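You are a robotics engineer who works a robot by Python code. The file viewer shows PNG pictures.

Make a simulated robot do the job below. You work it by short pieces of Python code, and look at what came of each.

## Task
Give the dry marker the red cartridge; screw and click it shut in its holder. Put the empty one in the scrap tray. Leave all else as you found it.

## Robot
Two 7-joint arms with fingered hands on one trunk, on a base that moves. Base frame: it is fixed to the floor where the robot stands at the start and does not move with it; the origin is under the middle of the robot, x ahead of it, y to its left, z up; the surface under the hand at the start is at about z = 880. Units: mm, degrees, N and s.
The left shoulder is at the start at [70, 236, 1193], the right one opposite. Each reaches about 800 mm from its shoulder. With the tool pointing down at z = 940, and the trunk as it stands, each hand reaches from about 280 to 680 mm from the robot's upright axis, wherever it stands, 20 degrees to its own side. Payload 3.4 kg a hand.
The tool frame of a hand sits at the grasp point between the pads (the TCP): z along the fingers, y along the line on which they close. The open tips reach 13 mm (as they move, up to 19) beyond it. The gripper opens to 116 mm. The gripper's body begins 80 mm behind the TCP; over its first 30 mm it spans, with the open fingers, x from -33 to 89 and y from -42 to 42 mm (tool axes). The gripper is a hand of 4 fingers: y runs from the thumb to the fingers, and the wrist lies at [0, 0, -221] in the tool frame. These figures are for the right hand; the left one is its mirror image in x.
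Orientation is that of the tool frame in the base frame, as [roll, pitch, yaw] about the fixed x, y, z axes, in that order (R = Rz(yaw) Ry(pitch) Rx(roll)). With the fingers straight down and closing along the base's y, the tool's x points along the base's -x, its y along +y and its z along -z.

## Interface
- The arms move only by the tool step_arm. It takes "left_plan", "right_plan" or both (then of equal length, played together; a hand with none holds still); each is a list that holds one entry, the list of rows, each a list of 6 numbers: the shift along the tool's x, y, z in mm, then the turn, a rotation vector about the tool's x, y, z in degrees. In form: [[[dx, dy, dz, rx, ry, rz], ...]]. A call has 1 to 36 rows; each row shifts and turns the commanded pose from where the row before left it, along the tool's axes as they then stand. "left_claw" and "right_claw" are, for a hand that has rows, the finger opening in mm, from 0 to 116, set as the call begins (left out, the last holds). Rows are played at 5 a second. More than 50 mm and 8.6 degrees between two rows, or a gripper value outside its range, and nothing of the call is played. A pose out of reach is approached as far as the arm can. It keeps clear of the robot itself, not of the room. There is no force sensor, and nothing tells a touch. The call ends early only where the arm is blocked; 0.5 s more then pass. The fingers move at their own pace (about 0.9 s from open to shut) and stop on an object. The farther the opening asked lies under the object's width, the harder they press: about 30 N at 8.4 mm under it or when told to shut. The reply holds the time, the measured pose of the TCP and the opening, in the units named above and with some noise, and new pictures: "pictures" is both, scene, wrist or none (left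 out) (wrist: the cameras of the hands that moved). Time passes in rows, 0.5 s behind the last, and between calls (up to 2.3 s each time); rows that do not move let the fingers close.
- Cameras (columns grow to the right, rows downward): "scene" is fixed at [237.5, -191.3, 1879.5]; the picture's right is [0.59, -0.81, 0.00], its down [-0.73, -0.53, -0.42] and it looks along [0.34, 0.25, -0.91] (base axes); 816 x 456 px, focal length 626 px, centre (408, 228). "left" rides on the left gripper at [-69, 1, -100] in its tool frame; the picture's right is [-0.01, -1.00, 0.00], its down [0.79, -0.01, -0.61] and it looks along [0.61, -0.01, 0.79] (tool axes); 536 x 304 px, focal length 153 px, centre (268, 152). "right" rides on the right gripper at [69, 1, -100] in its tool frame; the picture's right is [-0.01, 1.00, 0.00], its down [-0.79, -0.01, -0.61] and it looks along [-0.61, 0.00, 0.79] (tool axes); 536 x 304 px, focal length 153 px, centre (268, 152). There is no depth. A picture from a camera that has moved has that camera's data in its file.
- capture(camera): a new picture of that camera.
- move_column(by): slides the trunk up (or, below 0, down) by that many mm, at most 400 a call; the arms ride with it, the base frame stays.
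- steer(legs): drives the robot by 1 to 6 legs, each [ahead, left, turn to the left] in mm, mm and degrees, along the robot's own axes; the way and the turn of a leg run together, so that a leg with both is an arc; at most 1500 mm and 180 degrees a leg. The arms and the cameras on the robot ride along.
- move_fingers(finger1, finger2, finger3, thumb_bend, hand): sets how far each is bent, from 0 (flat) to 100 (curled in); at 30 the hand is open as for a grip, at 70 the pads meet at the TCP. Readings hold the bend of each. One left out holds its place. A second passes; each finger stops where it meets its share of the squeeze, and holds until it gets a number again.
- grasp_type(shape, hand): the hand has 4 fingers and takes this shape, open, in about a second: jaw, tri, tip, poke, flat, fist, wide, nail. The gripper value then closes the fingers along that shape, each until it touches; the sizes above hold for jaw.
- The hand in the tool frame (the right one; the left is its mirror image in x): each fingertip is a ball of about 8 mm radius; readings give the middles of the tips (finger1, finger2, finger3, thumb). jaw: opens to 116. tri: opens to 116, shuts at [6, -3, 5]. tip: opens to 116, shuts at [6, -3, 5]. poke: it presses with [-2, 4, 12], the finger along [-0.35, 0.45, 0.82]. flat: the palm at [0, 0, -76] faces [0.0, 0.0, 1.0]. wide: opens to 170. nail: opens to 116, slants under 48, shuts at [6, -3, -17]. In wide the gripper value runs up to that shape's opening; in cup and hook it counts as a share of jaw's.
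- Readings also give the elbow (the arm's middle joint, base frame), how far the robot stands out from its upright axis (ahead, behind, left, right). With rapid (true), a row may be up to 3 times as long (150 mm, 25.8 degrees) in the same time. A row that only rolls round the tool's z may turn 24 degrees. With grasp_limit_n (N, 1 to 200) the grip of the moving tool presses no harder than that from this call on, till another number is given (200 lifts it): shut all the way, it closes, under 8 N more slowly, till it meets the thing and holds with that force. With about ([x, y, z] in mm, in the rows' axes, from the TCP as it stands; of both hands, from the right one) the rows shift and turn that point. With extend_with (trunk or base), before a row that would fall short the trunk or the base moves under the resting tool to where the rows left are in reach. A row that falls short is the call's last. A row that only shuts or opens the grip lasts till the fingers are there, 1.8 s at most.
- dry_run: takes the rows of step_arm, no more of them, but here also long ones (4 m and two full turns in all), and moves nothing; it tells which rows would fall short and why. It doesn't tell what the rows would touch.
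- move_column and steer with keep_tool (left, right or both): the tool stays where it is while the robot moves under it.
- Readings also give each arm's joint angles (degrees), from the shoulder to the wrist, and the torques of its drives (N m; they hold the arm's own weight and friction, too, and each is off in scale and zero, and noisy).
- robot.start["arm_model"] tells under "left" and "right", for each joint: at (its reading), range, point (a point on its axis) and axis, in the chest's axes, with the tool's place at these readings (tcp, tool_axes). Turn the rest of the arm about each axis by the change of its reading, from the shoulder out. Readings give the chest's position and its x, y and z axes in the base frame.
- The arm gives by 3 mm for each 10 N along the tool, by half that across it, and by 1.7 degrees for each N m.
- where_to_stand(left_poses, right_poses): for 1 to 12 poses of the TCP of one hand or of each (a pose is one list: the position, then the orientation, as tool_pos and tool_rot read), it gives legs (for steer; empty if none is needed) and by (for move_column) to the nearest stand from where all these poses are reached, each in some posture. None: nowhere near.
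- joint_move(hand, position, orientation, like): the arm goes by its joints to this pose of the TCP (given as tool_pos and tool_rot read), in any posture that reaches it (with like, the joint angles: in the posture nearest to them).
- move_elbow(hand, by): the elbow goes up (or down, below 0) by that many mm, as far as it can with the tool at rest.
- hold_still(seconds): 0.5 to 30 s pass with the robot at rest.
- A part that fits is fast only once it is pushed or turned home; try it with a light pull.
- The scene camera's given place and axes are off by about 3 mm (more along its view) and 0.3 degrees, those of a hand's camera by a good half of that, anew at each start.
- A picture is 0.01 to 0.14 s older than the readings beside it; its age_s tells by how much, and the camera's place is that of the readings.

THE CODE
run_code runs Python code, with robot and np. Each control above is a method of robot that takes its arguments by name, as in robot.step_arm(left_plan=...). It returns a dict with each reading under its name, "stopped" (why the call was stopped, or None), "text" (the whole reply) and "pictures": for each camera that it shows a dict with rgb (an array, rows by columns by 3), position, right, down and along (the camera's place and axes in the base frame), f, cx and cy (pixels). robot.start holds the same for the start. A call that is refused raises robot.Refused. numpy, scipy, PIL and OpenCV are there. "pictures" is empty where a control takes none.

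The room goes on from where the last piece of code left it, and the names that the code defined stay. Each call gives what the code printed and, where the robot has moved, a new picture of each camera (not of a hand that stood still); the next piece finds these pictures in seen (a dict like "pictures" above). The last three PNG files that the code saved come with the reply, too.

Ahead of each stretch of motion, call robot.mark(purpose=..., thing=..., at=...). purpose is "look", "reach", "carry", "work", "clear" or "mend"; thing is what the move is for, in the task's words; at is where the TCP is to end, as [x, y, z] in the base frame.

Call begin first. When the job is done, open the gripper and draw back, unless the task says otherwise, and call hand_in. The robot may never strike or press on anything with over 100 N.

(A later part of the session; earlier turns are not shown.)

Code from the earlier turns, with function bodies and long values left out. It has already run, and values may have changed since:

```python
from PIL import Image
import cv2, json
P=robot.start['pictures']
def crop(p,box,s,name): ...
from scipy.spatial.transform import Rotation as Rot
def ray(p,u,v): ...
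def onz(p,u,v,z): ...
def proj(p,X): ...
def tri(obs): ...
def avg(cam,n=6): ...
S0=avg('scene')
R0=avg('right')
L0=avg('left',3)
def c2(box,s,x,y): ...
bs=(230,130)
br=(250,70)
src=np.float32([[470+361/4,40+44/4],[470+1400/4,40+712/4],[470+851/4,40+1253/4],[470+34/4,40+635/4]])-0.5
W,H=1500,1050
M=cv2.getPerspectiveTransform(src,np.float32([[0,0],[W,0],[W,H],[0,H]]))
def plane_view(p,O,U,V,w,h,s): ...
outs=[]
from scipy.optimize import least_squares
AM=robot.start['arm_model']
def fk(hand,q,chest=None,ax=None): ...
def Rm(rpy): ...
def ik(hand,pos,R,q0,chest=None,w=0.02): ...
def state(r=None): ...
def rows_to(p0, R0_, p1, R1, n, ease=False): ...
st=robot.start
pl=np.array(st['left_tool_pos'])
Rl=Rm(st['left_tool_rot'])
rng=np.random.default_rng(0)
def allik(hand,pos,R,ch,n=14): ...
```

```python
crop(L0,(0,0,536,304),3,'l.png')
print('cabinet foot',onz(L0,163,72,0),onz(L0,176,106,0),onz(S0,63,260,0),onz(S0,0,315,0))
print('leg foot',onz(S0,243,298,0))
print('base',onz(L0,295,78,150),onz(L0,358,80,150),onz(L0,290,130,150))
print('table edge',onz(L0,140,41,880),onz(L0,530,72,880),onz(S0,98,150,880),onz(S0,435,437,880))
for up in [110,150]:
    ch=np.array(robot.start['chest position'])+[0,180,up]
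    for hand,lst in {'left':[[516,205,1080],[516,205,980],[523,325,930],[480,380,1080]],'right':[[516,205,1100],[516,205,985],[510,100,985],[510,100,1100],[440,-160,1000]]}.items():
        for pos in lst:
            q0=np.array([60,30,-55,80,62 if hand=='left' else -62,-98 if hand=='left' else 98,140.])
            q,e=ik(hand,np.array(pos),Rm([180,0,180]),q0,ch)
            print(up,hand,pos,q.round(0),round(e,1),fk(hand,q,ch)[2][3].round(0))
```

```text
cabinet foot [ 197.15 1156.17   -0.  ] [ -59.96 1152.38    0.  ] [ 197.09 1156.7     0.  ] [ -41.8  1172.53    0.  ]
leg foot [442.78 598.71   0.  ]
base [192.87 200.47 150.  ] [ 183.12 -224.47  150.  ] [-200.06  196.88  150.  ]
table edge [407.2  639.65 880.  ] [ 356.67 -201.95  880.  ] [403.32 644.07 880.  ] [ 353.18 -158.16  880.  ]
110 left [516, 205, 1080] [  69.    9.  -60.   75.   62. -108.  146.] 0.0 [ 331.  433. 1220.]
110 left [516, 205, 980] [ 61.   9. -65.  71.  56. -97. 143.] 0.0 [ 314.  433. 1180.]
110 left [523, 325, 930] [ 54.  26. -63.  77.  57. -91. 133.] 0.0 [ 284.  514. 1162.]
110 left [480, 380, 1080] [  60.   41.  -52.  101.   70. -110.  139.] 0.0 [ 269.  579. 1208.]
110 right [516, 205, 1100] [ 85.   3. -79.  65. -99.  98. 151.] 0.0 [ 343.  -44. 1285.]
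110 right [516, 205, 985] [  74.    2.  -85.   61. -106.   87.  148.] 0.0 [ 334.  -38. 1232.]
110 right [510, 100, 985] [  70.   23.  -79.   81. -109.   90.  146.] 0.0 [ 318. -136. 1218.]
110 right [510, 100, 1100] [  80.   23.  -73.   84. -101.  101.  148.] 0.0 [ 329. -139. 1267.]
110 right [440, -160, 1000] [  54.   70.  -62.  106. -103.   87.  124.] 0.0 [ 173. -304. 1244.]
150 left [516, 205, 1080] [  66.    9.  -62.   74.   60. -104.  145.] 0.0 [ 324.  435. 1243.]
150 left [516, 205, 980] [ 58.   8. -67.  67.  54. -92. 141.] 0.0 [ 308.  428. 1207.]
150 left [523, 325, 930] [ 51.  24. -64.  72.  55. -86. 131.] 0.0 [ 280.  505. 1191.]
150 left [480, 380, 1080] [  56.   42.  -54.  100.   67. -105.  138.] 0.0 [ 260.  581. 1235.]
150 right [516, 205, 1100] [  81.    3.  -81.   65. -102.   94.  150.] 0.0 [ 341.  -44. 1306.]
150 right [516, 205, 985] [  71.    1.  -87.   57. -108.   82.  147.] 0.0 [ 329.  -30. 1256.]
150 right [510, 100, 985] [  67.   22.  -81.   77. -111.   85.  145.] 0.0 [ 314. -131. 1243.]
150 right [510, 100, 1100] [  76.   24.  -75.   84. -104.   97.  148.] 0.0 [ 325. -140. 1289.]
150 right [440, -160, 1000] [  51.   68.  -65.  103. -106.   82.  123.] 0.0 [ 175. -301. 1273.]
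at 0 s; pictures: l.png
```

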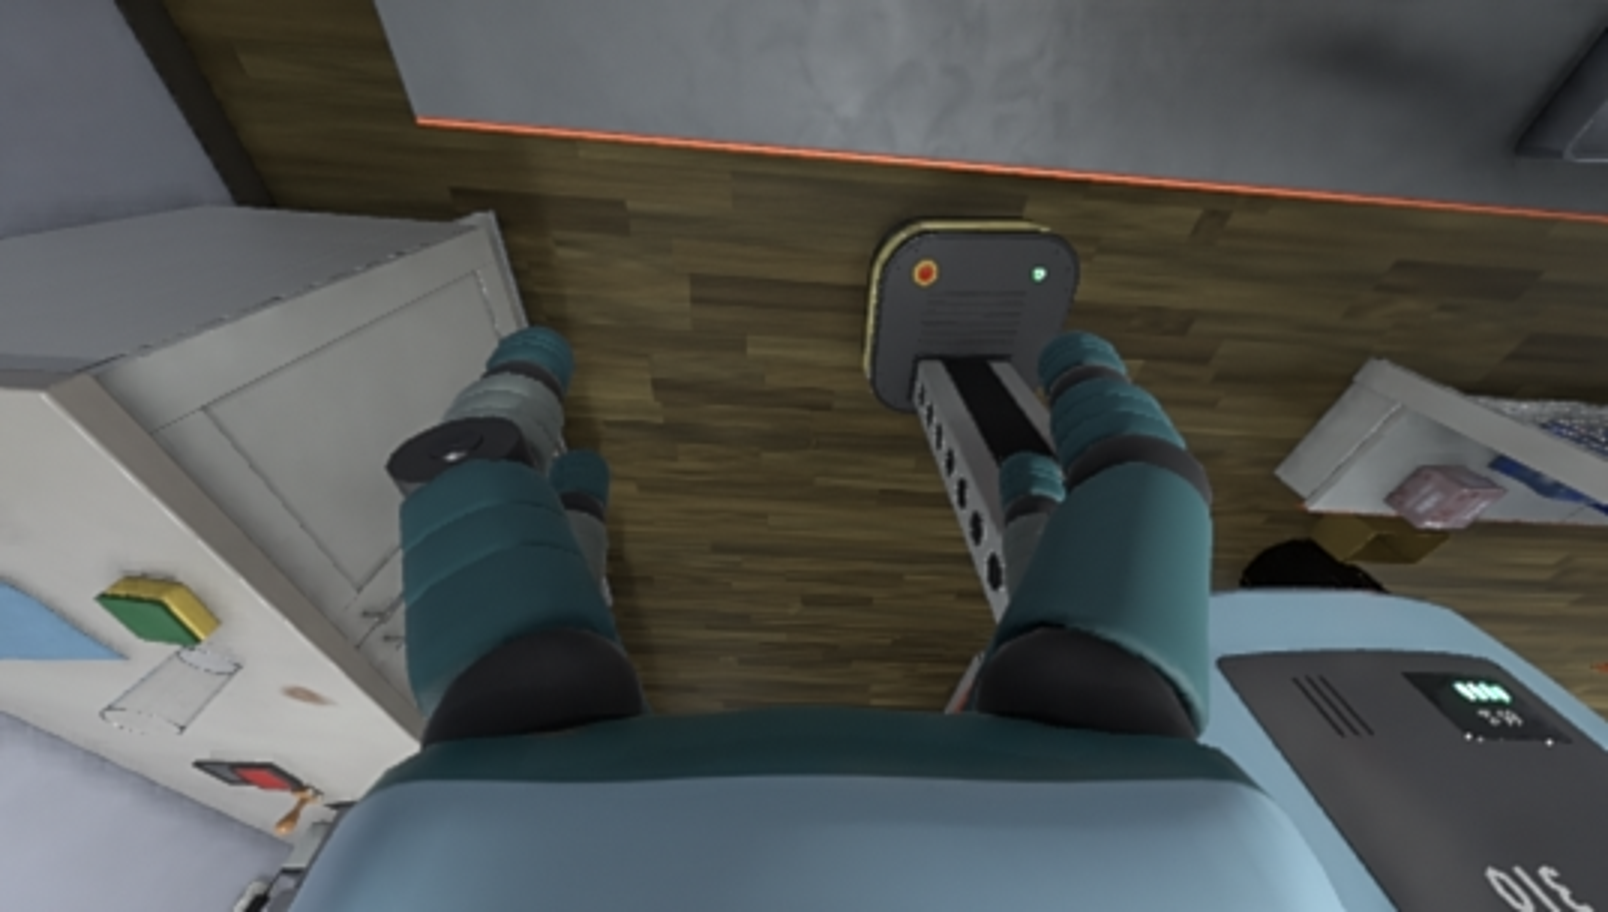

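```python
LAST={}
def show(r,hands=('left','right')):
    LAST.update({k:v for k,v in r.items() if k not in('pictures',)})
    print('t',r.get('time'),'stopped',r.get('stopped'))
    for h in hands:
        print(h,r[h+'_tool_pos'],r[h+'_tool_rot'],'gap',r[h+'_finger_gap'],r[h+'_shape'],'q',r[h+'_joint angles'],'elbow',r[h+'_elbow'])
        print('    tips',r[h+'_fingertips'],'bend',r[h+'_bend'],'tq',r[h+'_joint torques'])
    print('base',r['robot x, y, heading'],'chest',r['chest position'])
robot.mark(purpose='reach',thing='the dry marker (take a stand from which both hands reach it)',at=[349,383,1159])
r=robot.move_column(by=130,keep_tool='both');show(r)
r=robot.steer(legs=[[10,165,0]],keep_tool='both');show(r);print(r['text'][:600])
```

```text
t 2.7 stopped None
left [348.9, 382.8, 1158.5] [-180.0, -0.1, -180.0] gap 115.9 jaw q [-0.4, 73.4, 19.8, 125.3, 86.8, -115.1, 121.5] elbow [93.9, 500.9, 1252.5]
    tips [[-18.5, 65.5, 4.9], [19.2, 66.1, 4.4], [19.1, -65.9, 4.9], [-19.7, -65.9, 4.6]] bend [30.0, 30.0, 30.0, 30.0] tq [4.77, 8.97, 5.64, 0.51, 0.12, -0.04, -0.04]
right [474.5, 27.5, 1069.1] [-179.8, -0.1, 180.0] gap 115.9 jaw q [72.0, 7.0, -73.0, 79.6, -110.5, 100.6, 158.0] elbow [336.0, -245.1, 1246.4]
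    tips [[18.8, 66.3, 4.4], [-19.3, 65.8, 4.7], [-18.4, -65.6, 5.3], [18.7, -66.3, 5.3]] bend [30.0, 30.0, 30.0, 30.0] tq [10.68, -1.37, 4.31, 1.66, 0.07, -0.03, 0.15]
base [0.9, 0.7, -0.1] chest [3.4, 2.2, 1324.2]
t 6.8 stopped None
left [347.6, 382.6, 1157.9] [-180.0, 0.0, -179.9] gap 115.9 jaw q [55.7, 59.6, -40.5, 135.5, 91.4, -115.0, 158.8] elbow [217.1, 627.4, 1254.6]
    tips [[-18.5, 65.5, 4.9], [19.2, 66.1, 4.4], [19.1, -65.9, 4.9], [-19.7, -65.9, 4.6]] bend [30.0, 30.0, 30.0, 30.0] tq [7.38, 3.55, 5.15, -0.23, 0.2, -0.04, -0.03]
right [473.1, 27.4, 1070.7] [-180.0, 0.0, -179.8] gap 115.9 jaw q [67.1, 37.9, -67.7, 103.2, -106.0, 101.3, 150.2] elbow [297.4, -217.4, 1237.1]
    tips [[18.8, 66.3, 4.4], [-19.3, 65.8, 4.7], [-18.4, -65.6, 5.3], [18.7, -66.3, 5.3]] bend [30.0, 30.0, 30.0, 30.0] tq [9.96, -0.13, 4.38, 1.53, 0.15, -0.05, 0.03]
base [9.4, 162.5, 0.4] chest [13.7, 165.1, 1321.2]
time: 6.8
left_tool_pos: [347.6, 382.6, 1157.9]
left_tool_rot: [-180.0, 0.0, -179.9]
left_finger_gap: 115.9
left_shape: jaw
left_bend: [30.0, 30.0, 30.0, 30.0]
left_fingertips: [[-18.5, 65.5, 4.9], [19.2, 66.1, 4.4], [19.1, -65.9, 4.9], [-19.7, -65.9, 4.6]]
left_joint angles: [55.7, 59.6, -40.5, 135.5, 91.4, -115.0, 158.8]
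left_joint torques: [7.38, 3.55, 5.15, -0.23, 0.2, -0.04, -0.03]
left_elbow: [217.1, 627.4, 1254.6]
right_tool_pos: [473.1, 27.4, 1070.7]
right_tool_rot: [-180.0, 0.0, -179.8]
right_finger_gap: 115.9
right_shape: jaw
right_bend: [30.0, 30.0, 30.0, 30.0]
right_fingertips: [[1
at 7 s; pictures: scene
```

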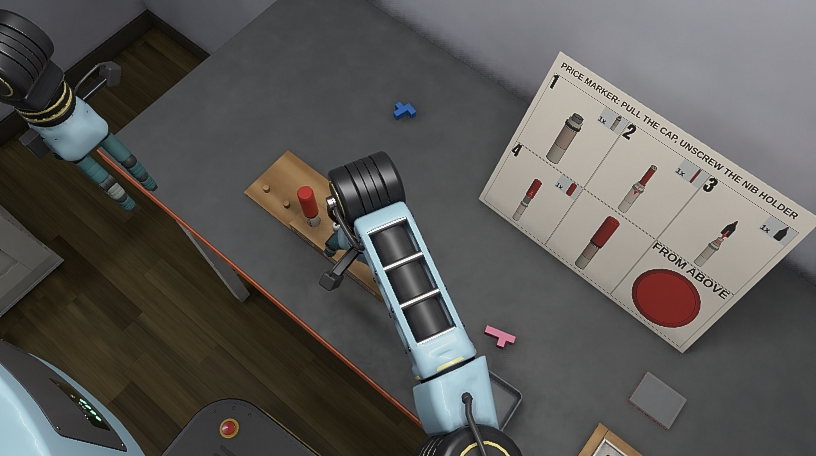

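```python
robot.mark(purpose='reach',thing="the marker's cap",at=[516,205,1005])
r=robot.grasp_type(shape='tri',hand='left');show(r,['left'])
L1=avg('left',2);crop(L1,(0,0,536,304),3,'l.png')
```

```text
t 7.7 stopped None
left [347.3, 381.1, 1158.4] [-179.9, 0.0, -179.9] gap 115.9 tri q [55.6, 59.6, -40.5, 135.5, 91.4, -114.9, 158.8] elbow [215.5, 628.9, 1252.4]
    tips [[-18.5, 65.5, 4.9], [19.2, 66.1, 4.4], [19.1, -65.9, 4.9], [-19.7, -65.9, 4.6]] bend [30.0, 30.0, 30.0, 30.0] tq [7.1, 2.82, 5.43, -0.24, 0.11, -0.09, -0.06]
base [9.4, 162.4, 0.4] chest [11.3, 165.1, 1321.5]
at 8 s; pictures: scene, l.png
```

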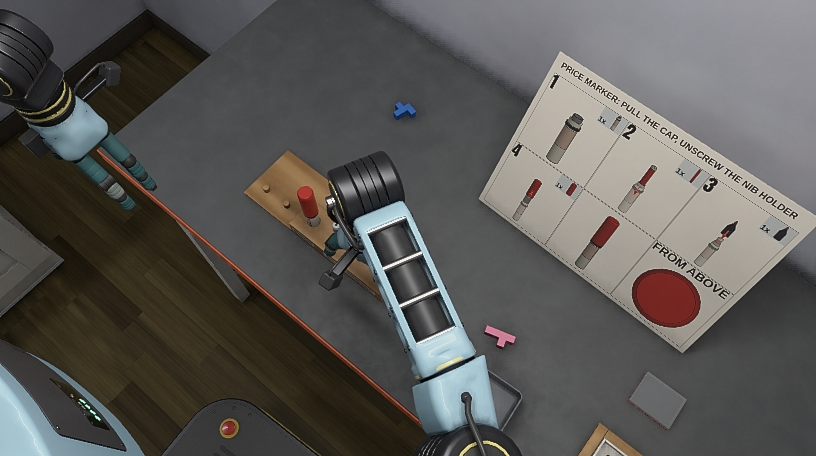

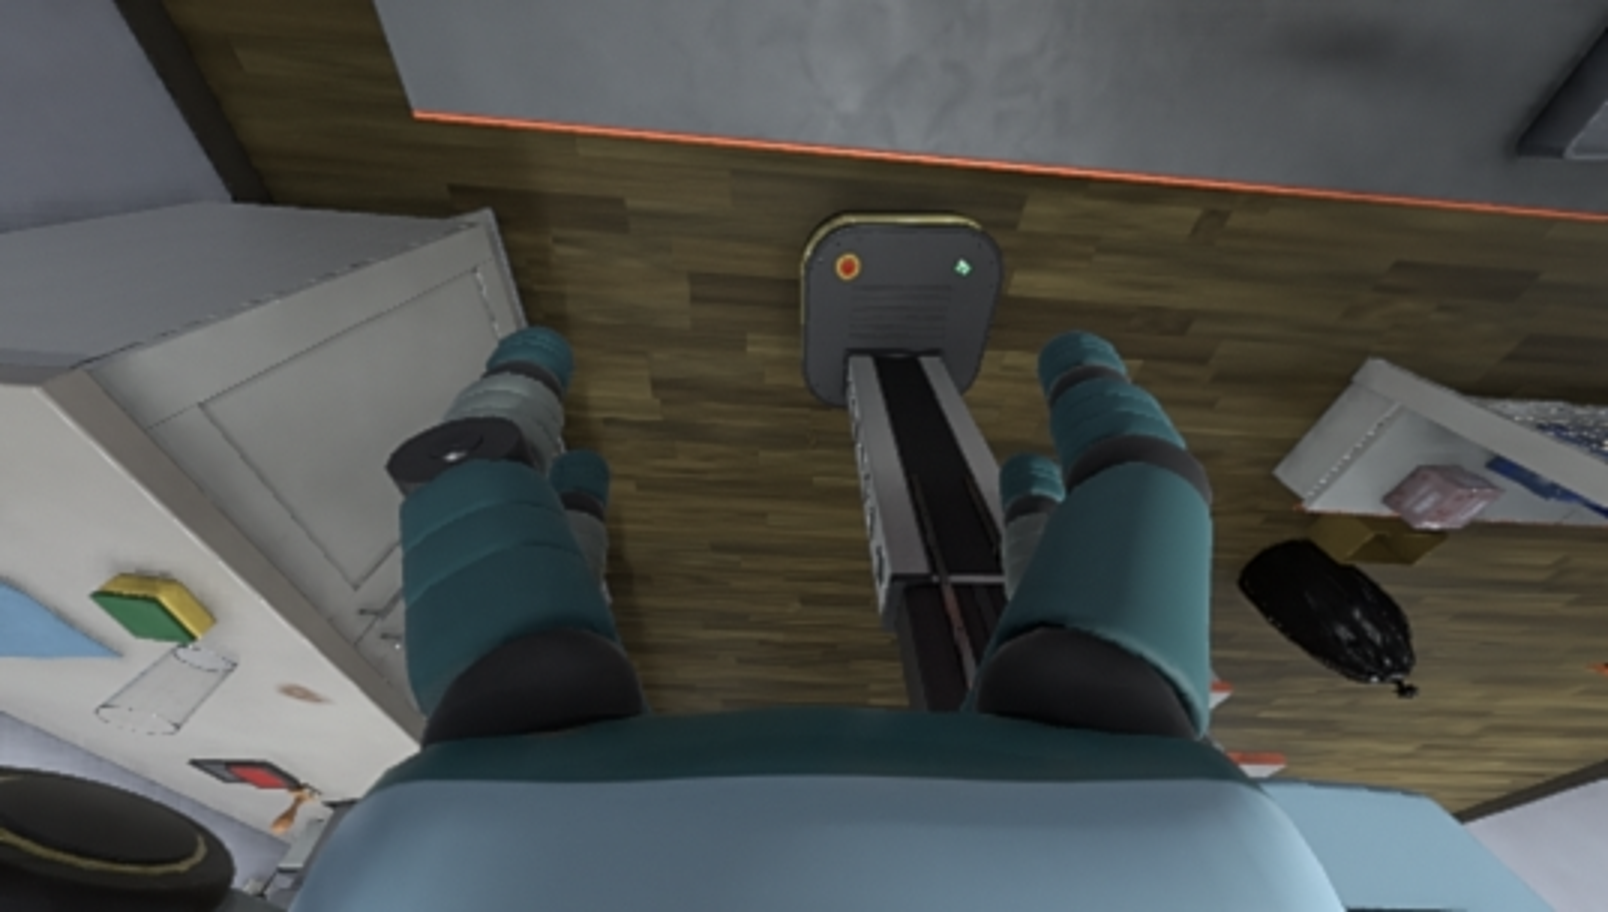

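```python
from scipy.interpolate import PchipInterpolator
CMD={'left':(np.array([347.5,382.0,1158.2]),Rm([180,0,180])),'right':(np.array([473.1,27.4,1070.4]),Rm([180,0,180.1]))}
LOG=[]
def Rdown(yaw): return Rm([180,0,yaw])
def poses_to_rows(hand,poses):
    pp,Rp=CMD[hand];rows=[]
    for p,R in poses:
        rows.append([float(x) for x in list(Rp.T@(p-pp))+list(np.degrees(Rot.from_matrix(Rp.T@R).as_rotvec()))]);pp,Rp=np.array(p,float),R
    return rows
def ease(n,a=0.25):
    t=(np.arange(n)+0.5)/n; v=np.minimum(1,np.minimum(t,1-t)/a); v=0.25+0.75*v
    return np.cumsum(v)/v.sum()
def path(pts,yaws,n,off=(0,0,0),a=0.25):
    # pts: way points of the point 'off' (tool frame); yaws: (from,to); tool down
    pts=np.array(pts,float);d=np.r_[0,np.cumsum(np.linalg.norm(np.diff(pts,axis=0),axis=1)+1e-6)];d/=d[-1]
    f=PchipInterpolator(d,pts);out=[]
    for s in ease(n,a):
        R=Rdown(yaws[0]+(yaws[1]-yaws[0])*s);out.append((f(min(s,1))-R@np.array(off,float),R))
    return out
def go(left=None,right=None,lc=None,rc=None,dry=False,**kw):
    a={}
    n=max(len(left or []),len(right or []))
    if left: left=left+[left[-1]]*(n-len(left));a['left_plan']=[poses_to_rows('left',left)]
    if right: right=right+[right[-1]]*(n-len(right));a['right_plan']=[poses_to_rows('right',right)]
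    if dry:
        for k,v in a.items():
            v=np.array(v[0]);print(k,len(v),'max step',np.linalg.norm(v[:,:3],axis=1).max().round(1),np.linalg.norm(v[:,3:],axis=1).max().round(1))
        print(robot.dry_run(**a)['text']);return
    if lc is not None:a['left_claw']=lc
    if rc is not None:a['right_claw']=rc
    r=robot.step_arm(**a,**kw)
    hs=[h for h,x in(('left',left),('right',right)) if x]
    for h,x in(('left',left),('right',right)):
        if x: CMD[h]=(np.array(x[-1][0],float),x[-1][1])
    show(r,hs)
    for h in hs:
        e=np.array(r[h+'_tool_pos'])-CMD[h][0];er=np.degrees(Rot.from_matrix(Rm(r[h+'_tool_rot'])@CMD[h][1].T).as_rotvec())
        print('   ',h,'cmd',CMD[h][0],'meas-cmd',e,er);LOG.append((h,r['time'],CMD[h][0].copy(),e,er))
    if r['stopped']: print(r['text'])
    return r
GL=np.array([-6,-3,5.]);GR=np.array([6,-3,5.])
def gp(hand,off): return CMD[hand][0]+CMD[hand][1]@off
pl=path([gp('left',GL),[470,260,1110],[516,205,1060]],(180,145),14,GL)
pr=path([CMD['right'][0],[455,-75,1085]],(180.1,180),9)
go(pl,pr,dry=True)
r=go(pl,pr,lc=50)
S1=avg('scene',4);L1=avg('left',4);R1=avg('right',4)
crop(L1,(118,0,418,304),4,'l.png');crop(S1,(230,90,420,310),5,'s.png');crop(R1,(300,70,520,200),6,'r.png')
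```

```text
left_plan 14 max step 23.2 3.1
right_plan 14 max step 14.3 0.0
every row is in reach
left fingertips at the last pose, as now bent (base frame): [[565.0, 254.0, 1061.0], [533.0, 276.0, 1061.0], [458.0, 168.0, 1061.0], [489.0, 146.0, 1061.0]]
right fingertips at the last pose, as now bent (base frame): [[434.0, -9.0, 1080.0], [472.0, -8.0, 1080.0], [473.0, -140.0, 1081.0], [435.0, -141.0, 1081.0]]
t 11.8 stopped None
left [511.6, 210.1, 1065.6] [179.8, 0.0, 145.3] gap 49.9 tri q [75.5, 18.9, -76.9, 83.3, 75.0, -96.3, 117.1] elbow [339.3, 464.4, 1263.5]
    tips [[-19.1, 33.0, 4.0], [19.3, 32.9, 4.0], [19.4, -32.7, 2.9], [-18.8, -33.0, 4.4]] bend [53.0, 53.0, 53.0, 53.0] tq [12.05, 0.45, 6.3, 1.4, 0.18, -0.15, -0.05]
right [452.7, -75.1, 1084.5] [-180.0, 0.0, -179.8] gap 115.9 jaw q [64.2, 57.4, -62.8, 112.2, -100.9, 99.7, 140.6] elbow [238.6, -287.5, 1261.6]
    tips [[18.8, 66.3, 4.4], [-19.3, 65.8, 4.7], [-18.4, -65.6, 5.3], [18.7, -66.3, 5.3]] bend [30.0, 30.0, 30.0, 30.0] tq [8.69, 0.95, 4.48, 0.88, 0.16, 0.05, 0.07]
base [9.4, 162.4, 0.4] chest [12.8, 162.9, 1323.0]
    left cmd [ 512.81  210.9  1065.  ] meas-cmd [-1.21 -0.8   0.6 ] [ 0.16 -0.11  0.3 ]
    right cmd [ 455.  -75. 1085.] meas-cmd [-2.3 -0.1 -0.5] [-0.  -0.   0.2]
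at 12 s; pictures: scene, right, left, l.png, s.png, r.png
```

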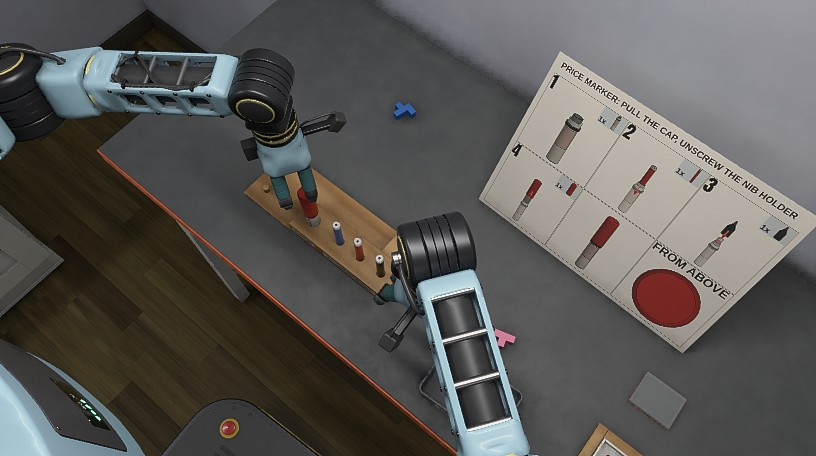

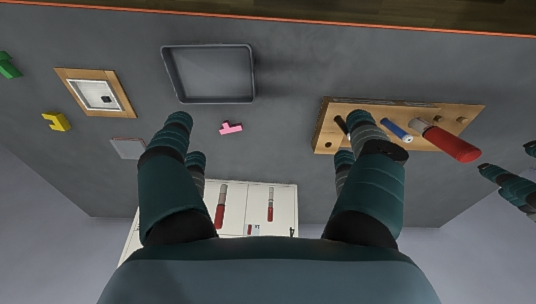

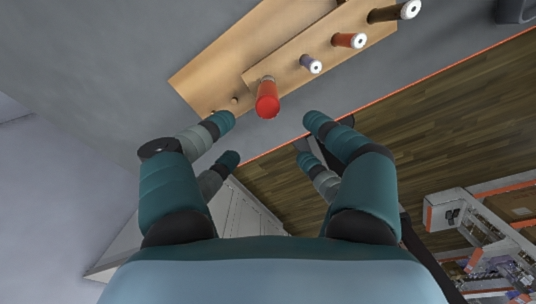

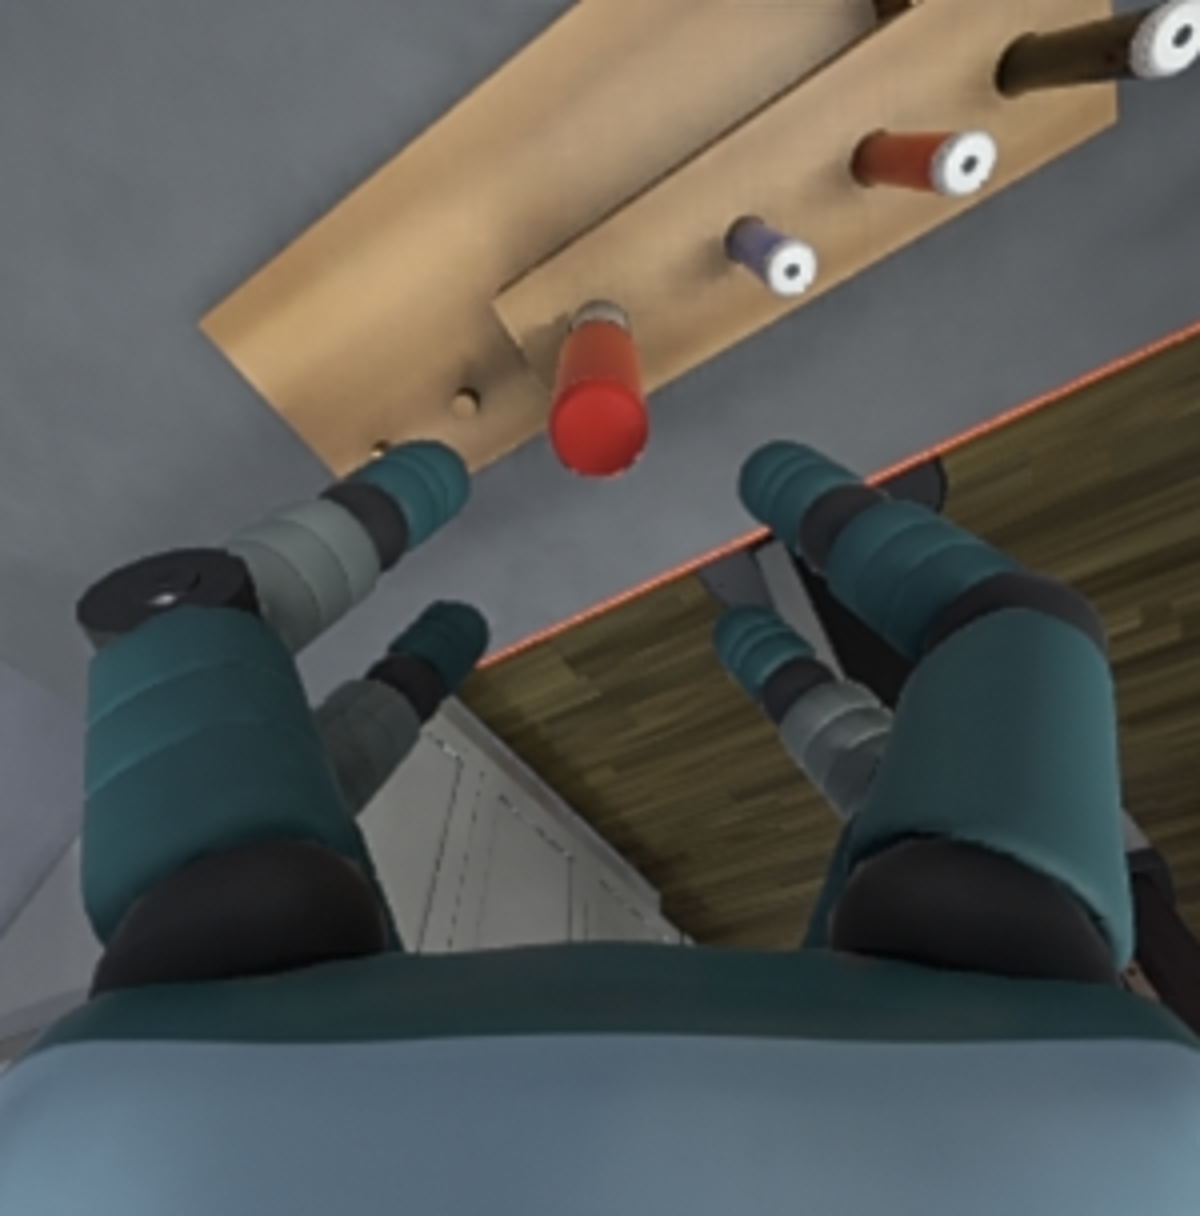

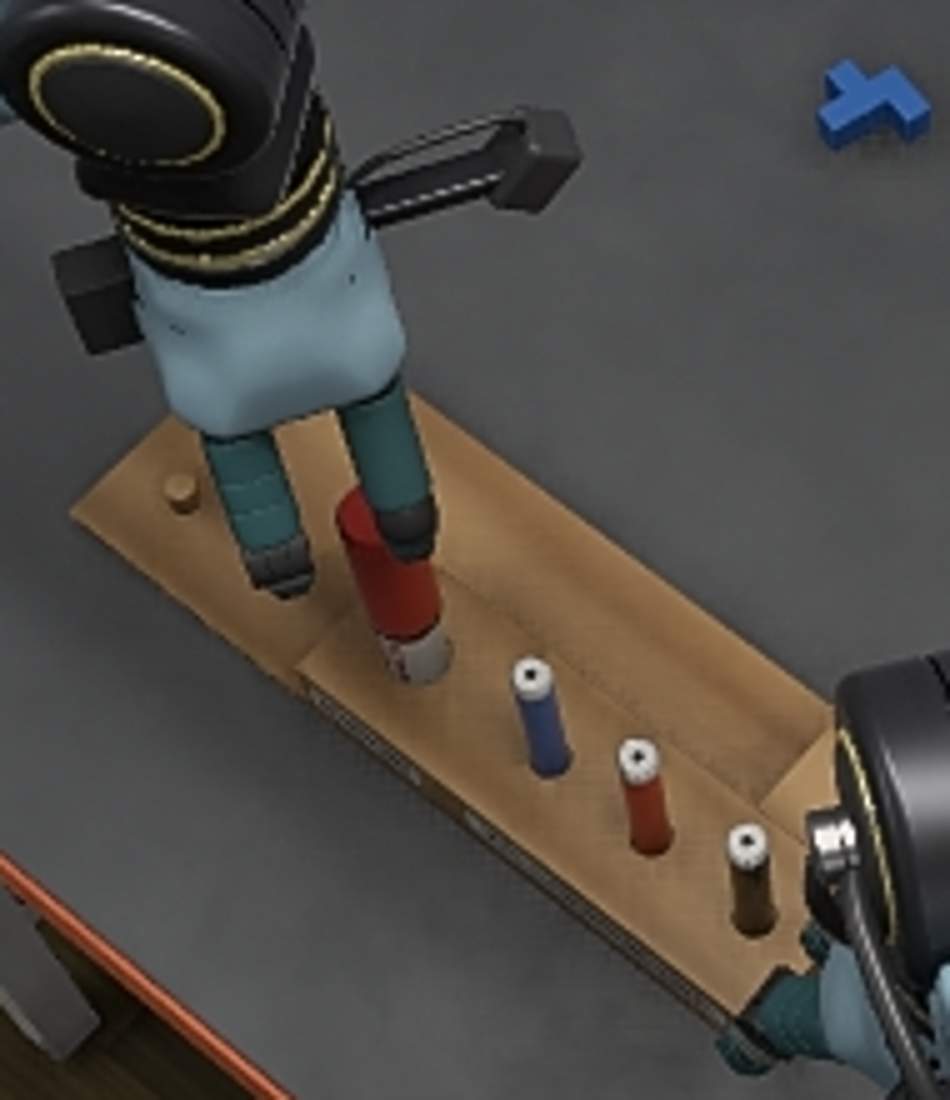

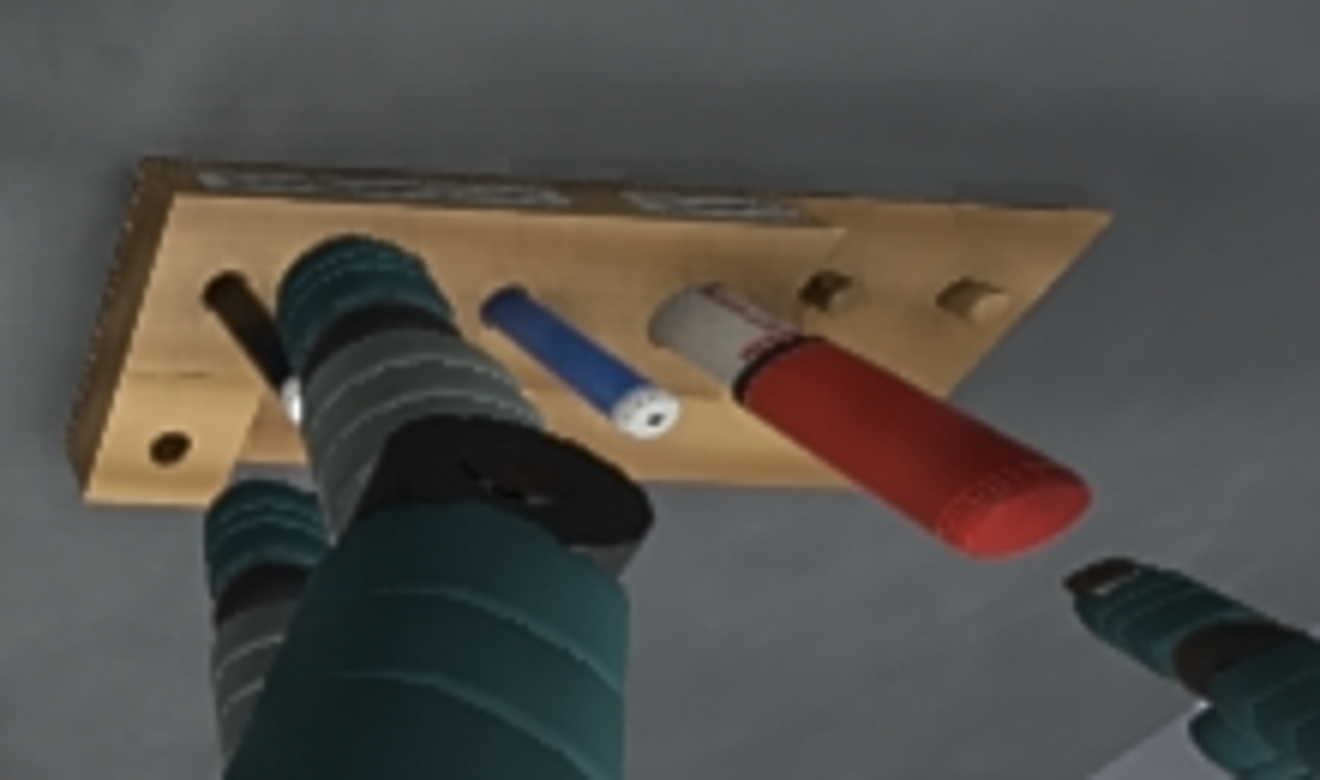

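```python
from PIL import ImageDraw
def zoom(p,box,s,name=None,marks=None,gamma=1.0,grid=10,lines=None):
    a=p['rgb'] if gamma==1 else (255*(p['rgb']/255.)**gamma).astype(np.uint8)
    im=Image.fromarray(a).crop(box);im=im.resize((im.width*s,im.height*s),Image.BICUBIC)
    d=ImageDraw.Draw(im)
    if grid:
        for u in range((box[0]//grid+1)*grid,box[2],grid):
            d.line([((u-box[0])*s,0),((u-box[0])*s,6)],fill=(255,255,0));d.text(((u-box[0])*s-8,7),str(u),fill=(255,255,0))
        for v in range((box[1]//grid+1)*grid,box[3],grid):
            d.line([(0,(v-box[1])*s),(6,(v-box[1])*s)],fill=(255,255,0));d.text((8,(v-box[1])*s-5),str(v),fill=(255,255,0))
    for u,v in (marks if marks is not None else []):
        x,y=(u-box[0])*s,(v-box[1])*s;d.line([(x-4,y),(x+4,y)],fill=(0,255,0));d.line([(x,y-4),(x,y+4)],fill=(0,255,0))
    for L in (lines or []):
        for u,v in L:
            x,y=(u-box[0])*s,(v-box[1])*s;d.ellipse([x-0.8,y-0.8,x+0.8,y+0.8],fill=(0,255,0))
    if name: im.save(name)
    return im
def dot(p,u,v,r=1.8):
    g=p['rgb'].astype(float).mean(2)
    G=cv2.resize(g,None,fx=8,fy=8,interpolation=cv2.INTER_CUBIC)
    for i in range(4):
        x0,y0=int(u*8),int(v*8);k=int(r*8)+1
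        yy,xx=np.mgrid[y0-k:y0+k+1,x0-k:x0+k+1];w=G[yy,xx]
        m=(xx+.5-u*8)**2+(yy+.5-v*8)**2<(r*8)**2
        lo,hi=w[m].min(),w[m].max();ww=np.clip((lo+hi)/2-w,0,None)*m
        u,v=((xx+.5)*ww).sum()/ww.sum()/8,((yy+.5)*ww).sum()/ww.sum()/8
    return round(u,2),round(v,2)
bL=(118,0);bS=(230,90);bR1=(300,70)
V={'S':S1,'R0':R0,'R1':R1,'L1':L1}
OBS={
'blue':{'S':dot(S1,*c2(bS,5,531,675)),'L1':dot(L1,*c2(bL,4,791,271),2.6),'R1':dot(R1,*c2(bR1,6,656,419))},
'red':{'S':dot(S1,*c2(bS,5,637,757)),'L1':dot(L1,*c2(bL,4,968,164),2.8),'R0':dot(R0,*c2(br,6,421,372))},
'black':{'S':dot(S1,*c2(bS,5,746,842)),'L1':dot(L1,*c2(bL,4,1181,36),3),'R0':dot(R0,*c2(br,6,229,363))},
'cFL':{'S':c2(bS,5,69,512),'R0':c2(br,6,1189,163),'R1':c2(bR1,6,1114,214)},
'cBL':{'S':c2(bs,6,349,121),'L1':c2(bL,4,198,324)},
'stepFL':{'S':c2(bS,5,298,667),'R0':c2(br,6,866,178),'R1':c2(bR1,6,847,231)},
'FR':{'S':c2(bs,6,905,998),'R0':c2(br,6,126,141),'R1':c2(bR1,6,175,195),'L1':c2(bL,4,1117,122)},
'peg1':{'S':c2(bs,6,339,441),'R0':c2(br,6,905,258),'L1':c2(bL,4,465,404)},
'peg2':{'S':c2(bs,6,217,347),'R0':c2(br,6,1058,262),'R1':c2(bR1,6,990,305)},
'captop':{'S':c2(bs,6,452,375),'L1':c2(bL,4,599,428),'R1':c2(bR1,6,1022,516)},
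'hole':{'R0':c2(br,6,186,423),'R1':c2(bR1,6,169,448)},
}
for k,o in OBS.items(): print(k,*tri([(V[n],*uv) for n,uv in o.items()]))
def toolcam(p,pos,rot):
    R=Rm(rot);q=dict(p);q['position']=R.T@(np.array(p['position'])-pos)
    for k in('right','down','along'):q[k]=R.T@np.array(p[k])
    return q
LT=toolcam(L1,np.array(LAST['left_tool_pos']),LAST['left_tool_rot']);RT=toolcam(R1,np.array(LAST['right_tool_pos']),LAST['right_tool_rot'])
print([LT[k].round(4).tolist() for k in('position','right','down','along')]);print([RT[k].round(4).tolist() for k in('position','right','down','along')])
def ball(p,C,r,n=48):
    d=np.array(C,float)-p['position'];D=np.linalg.norm(d);d/=D
    a=np.cross(d,[0.3,0.2,0.9]);a/=np.linalg.norm(a);b=np.cross(d,a);t=np.linspace(0,2*np.pi,n,endpoint=False)
    return proj(p,np.array(C)-d*r*r/D+r*np.sqrt(1-r*r/D/D)*(np.cos(t)[:,None]*a+np.sin(t)[:,None]*b))
zoom(LT,(190,70,350,190),8,'l.png',lines=[ball(LT,[x,y,4.2],8) for x in(-19,19) for y in(-33,33)],gamma=0.7)
zoom(R1,(460,120,536,220),10,'r.png',gamma=0.6)
```

```text
blue [514.95 146.67 984.21] [array([ 1.84, -1.09]), array([-0.45,  3.  ]), array([-0.24, -0.76])]
red [512.71 101.99 984.43] [array([ 1.81, -1.34]), array([-0.56,  2.85]), array([ 0.06, -1.15])]
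black [510.15  57.5  984.15] [array([ 1.76, -1.35]), array([-0.82,  3.08]), array([ 0.21, -1.15])]
cFL [496.71 357.63 889.57] [array([ 1.08, -1.06]), array([ 0.81, -1.02]), array([ 0.2 , -0.47])]
cBL [617.4  364.58 862.38] [array([0.32, 0.68]), array([-0.75,  0.24])]
stepFL [489.77 236.91 920.7 ] [array([ 1.25, -0.94]), array([ 1.01, -1.11]), array([ 0.09, -0.46])]
FR [478.96  34.42 917.71] [array([ 1.78, -1.61]), array([ 0.16, -1.11]), array([-0.08, -0.42]), array([-0.54,  1.72])]
peg1 [522.85 275.87 898.21] [array([ 1.86, -1.03]), array([-1.28, -0.83]), array([-0.48,  2.45])]
peg2 [523.15 324.33 902.18] [array([ 1.09, -0.78]), array([ 0.86, -0.72]), array([ 0.15, -0.45])]
captop [ 518.92  206.02 1019.86] [array([ 2.07, -0.59]), array([-0.75,  4.  ]), array([-1.4 , -0.73])]
hole [570.93  54.17 917.76] [array([ 0.03, -0.19]), array([-0.  ,  0.18])]
[[-67.9068, 0.2972, -99.7996], [-0.0105, -1.0, -0.0001], [0.7957, -0.0083, -0.6056], [0.6056, -0.0065, 0.7958]]
[[67.893, 2.137, -102.0], [-0.009, 1.0, 0.0001], [-0.7956, -0.0071, -0.6058], [-0.6058, -0.0054, 0.7956]]
at 12 s; pictures: l.png, r.png
```

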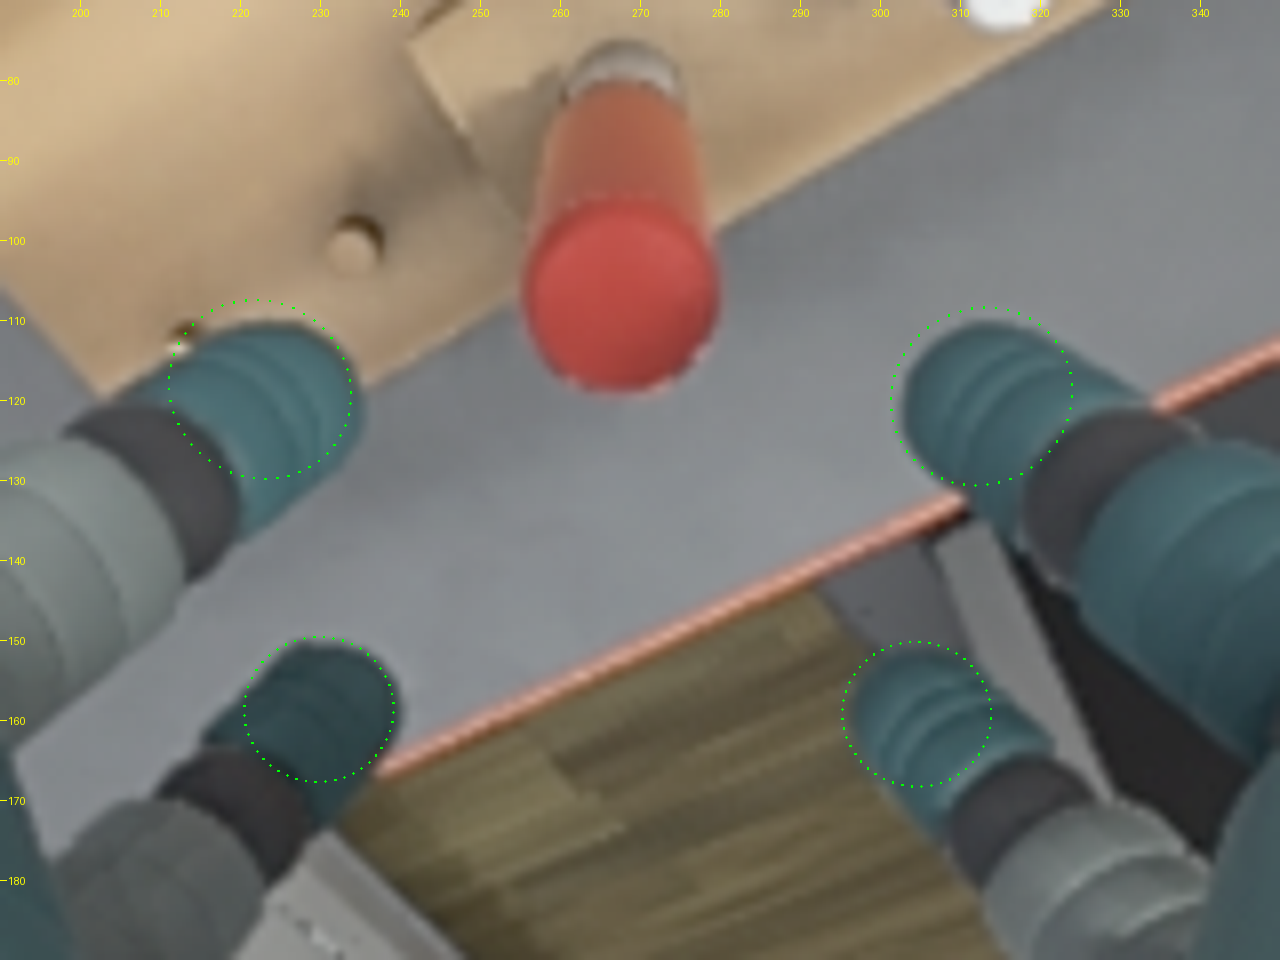

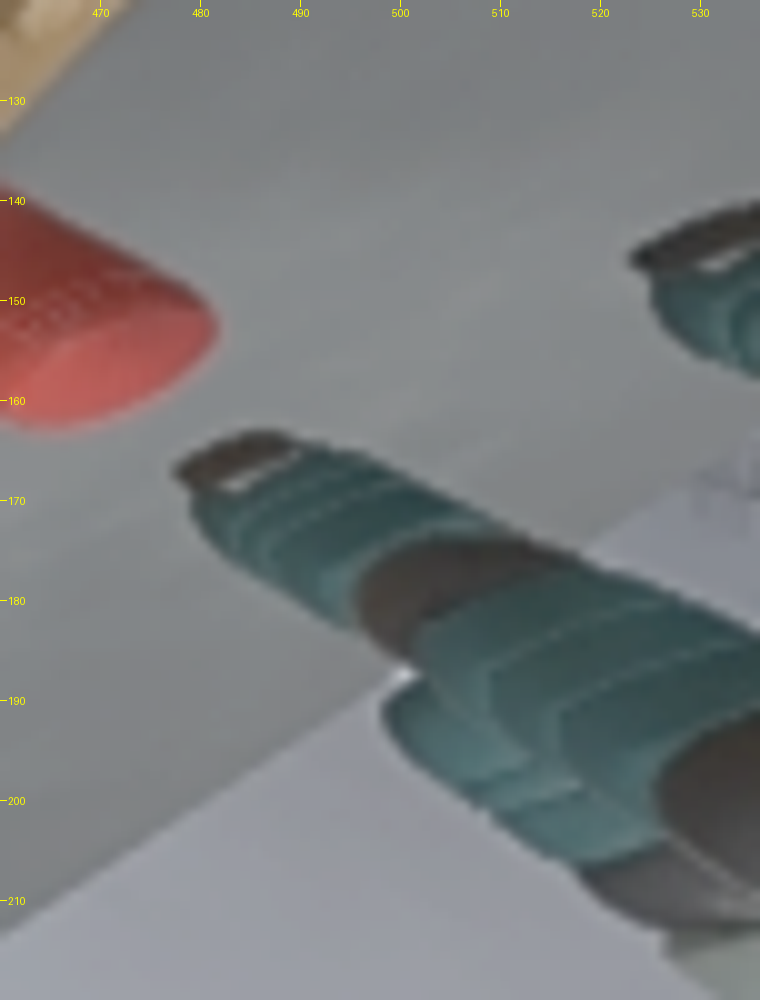

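```python
for i in range(3):
    c=robot.capture(camera='left');print(c['text'][:300].replace('\n',' | '),list(c.keys()),c['pictures']['left']['position'],c['pictures']['left']['age_s'])
print(L1['position'],L1['sd'],L1['along'],L1['right'])
print(toolcam(P['left'],np.array(st['left_tool_pos']),st['left_tool_rot'])['position'],toolcam(P['right'],np.array(st['right_tool_pos']),st['right_tool_rot'])['position'])
print(seen['left']['position'],seen['right']['position'],R1['position'])
```

```text
taken ['stopped', 'text', 'taken', 'pictures'] [ 567.4  171.4 1165.4] 0.048
taken ['stopped', 'text', 'taken', 'pictures'] [ 567.4  171.4 1165.4] 0.048
taken ['stopped', 'text', 'taken', 'pictures'] [ 567.4  171.4 1165.4] 0.048
[ 567.4  171.4 1165.4] [0. 0. 0.] [-0.5   0.34 -0.8 ] [-0.56 -0.83 -0.  ]
[-69.1    2.12 -99.7 ] [  68.98    2.04 -102.39]
[ 567.4  171.4 1165.4] [ 384.8  -73.2 1186.5] [ 384.8  -73.2 1186.5]
at 12 s; pictures: none, as the robot has not moved
```

```python
from scipy.ndimage import map_coordinates
def samp(p,uv):
    uv=np.asarray(uv);a=p['rgb'].astype(float)
    return np.stack([map_coordinates(a[...,c],[uv[...,1]-.5,uv[...,0]-.5],order=3,mode='nearest') for c in range(3)],-1)
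def edge(p,pt,n,w=3.5):
    t=np.arange(-w,w+.01,.1);c=samp(p,np.array(pt)+t[:,None]*np.array(n))
    g=np.linalg.norm(c[10:]-c[:-10],axis=1);i=g.argmax();m=(g>g[i]*.7)&(abs(np.arange(len(g))-i)<10);tt=t[5:-5]
    return np.array(pt)+np.array(n)*(tt[m]*g[m]).sum()/g[m].sum(),g[i]
def tip_edges(T,img,C,a0,a1,shift=(0,0),k=9):
    o=ball(T,C,8,72);c=o.mean(0);out=[]
    for q in o:
        n=(q-c)/np.linalg.norm(q-c);an=np.degrees(np.arctan2(-n[1],n[0]))
        if (an-a0)%360<=(a1-a0)%360:
            e,g=edge(img,q+shift,n,3)
            if g>8: out.append(e)
    return np.array(out)
LT['position']=np.array([-69,1,-100.]);RT['position']=np.array([69,1,-100.])
TE={'left':[],'right':[]}
for x in(-19,19):
    for y in(-33,33):
        C=[x,y,4.0];TE['left'].append((C,tip_edges(LT,L1,C,*((-10,90) if y>0 else (90,190)),shift=(.5,.7))))
for x in(-19,19):
    for y in(-66,66):
        C=[x,y,4.8]
        TE['left'].append((C,tip_edges(LT,L0,C,*((-10,100) if y>0 else (80,190)),shift=(.5,.7))))
        TE['right'].append((C,tip_edges(RT,R1,C,*((-10,100) if y<0 else (80,190)))))
def adj(p,d):
    # d: shift along (right,down,along) and small turn in deg about them
    B=np.array([p['right'],p['down'],p['along']],float).T;U,_,Vt=np.linalg.svd(B);B=U@Vt
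    q=dict(p);q['position']=np.array(p['position'])+B@d[:3];B2=B@Rot.from_rotvec(np.radians(d[3:6])).as_matrix()
    q['right'],q['down'],q['along']=B2.T;return q
def rays(p,uv):
    uv=np.atleast_2d(uv);d=np.array(p['along'])+np.outer((uv[:,0]-p['cx'])/p['f'],p['right'])+np.outer((uv[:,1]-p['cy'])/p['f'],p['down'])
    return d/np.linalg.norm(d,axis=1)[:,None]
def tipres(T,te,r,dz=0):
    out=[]
    for C,E in te:
        d=rays(T,E);w=np.array(C)+[0,0,dz]-T['position'];out.append(np.linalg.norm(np.cross(d,w),axis=1)-r)
    return out
for h,T in(('left',LT),('right',RT)):
    s=least_squares(lambda x:np.r_[np.concatenate(tipres(adj(T,x),TE[h],x[6]))/0.6,x[:3]/1.7,x[3:6]/.17,(x[6]-8)/.5],np.r_[np.zeros(6),8])
    T2=adj(T,s.x);print(h,s.x,T2['position'],[(np.round(a.mean(),2),np.round(a.std(),2)) for a in tipres(T2,TE[h],s.x[6])])
zoom(L1,(190,70,350,190),8,'l.png',lines=[E for C,E in TE['left'][:4]],gamma=0.7)
zoom(R1,(150,90,390,190),6,'r.png',lines=[E for C,E in TE['right']],gamma=0.7)
```

```text
left [-0.62 -0.66  0.62 -0.27  0.15  0.02  7.91] [-69.14   1.62 -99.11] [(np.float64(0.1), np.float64(0.1)), (np.float64(-0.0), np.float64(0.31)), (np.float64(-0.07), np.float64(0.88)), (np.float64(0.3), np.float64(0.14)), (np.float64(-0.32), np.float64(0.33)), (np.float64(-0.16), np.float64(0.13)), (np.float64(0.29), np.float64(0.56)), (np.float64(-0.12), np.float64(0.31))]
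right [-1.39 -0.2  -1.3  -0.13 -0.12  0.06  7.58] [  69.96   -0.38 -100.91] [(np.float64(0.18), np.float64(0.1)), (np.float64(0.01), np.float64(0.12)), (np.float64(-0.19), np.float64(0.07)), (np.float64(-0.05), np.float64(0.1))]
at 12 s; pictures: l.png, r.png
```

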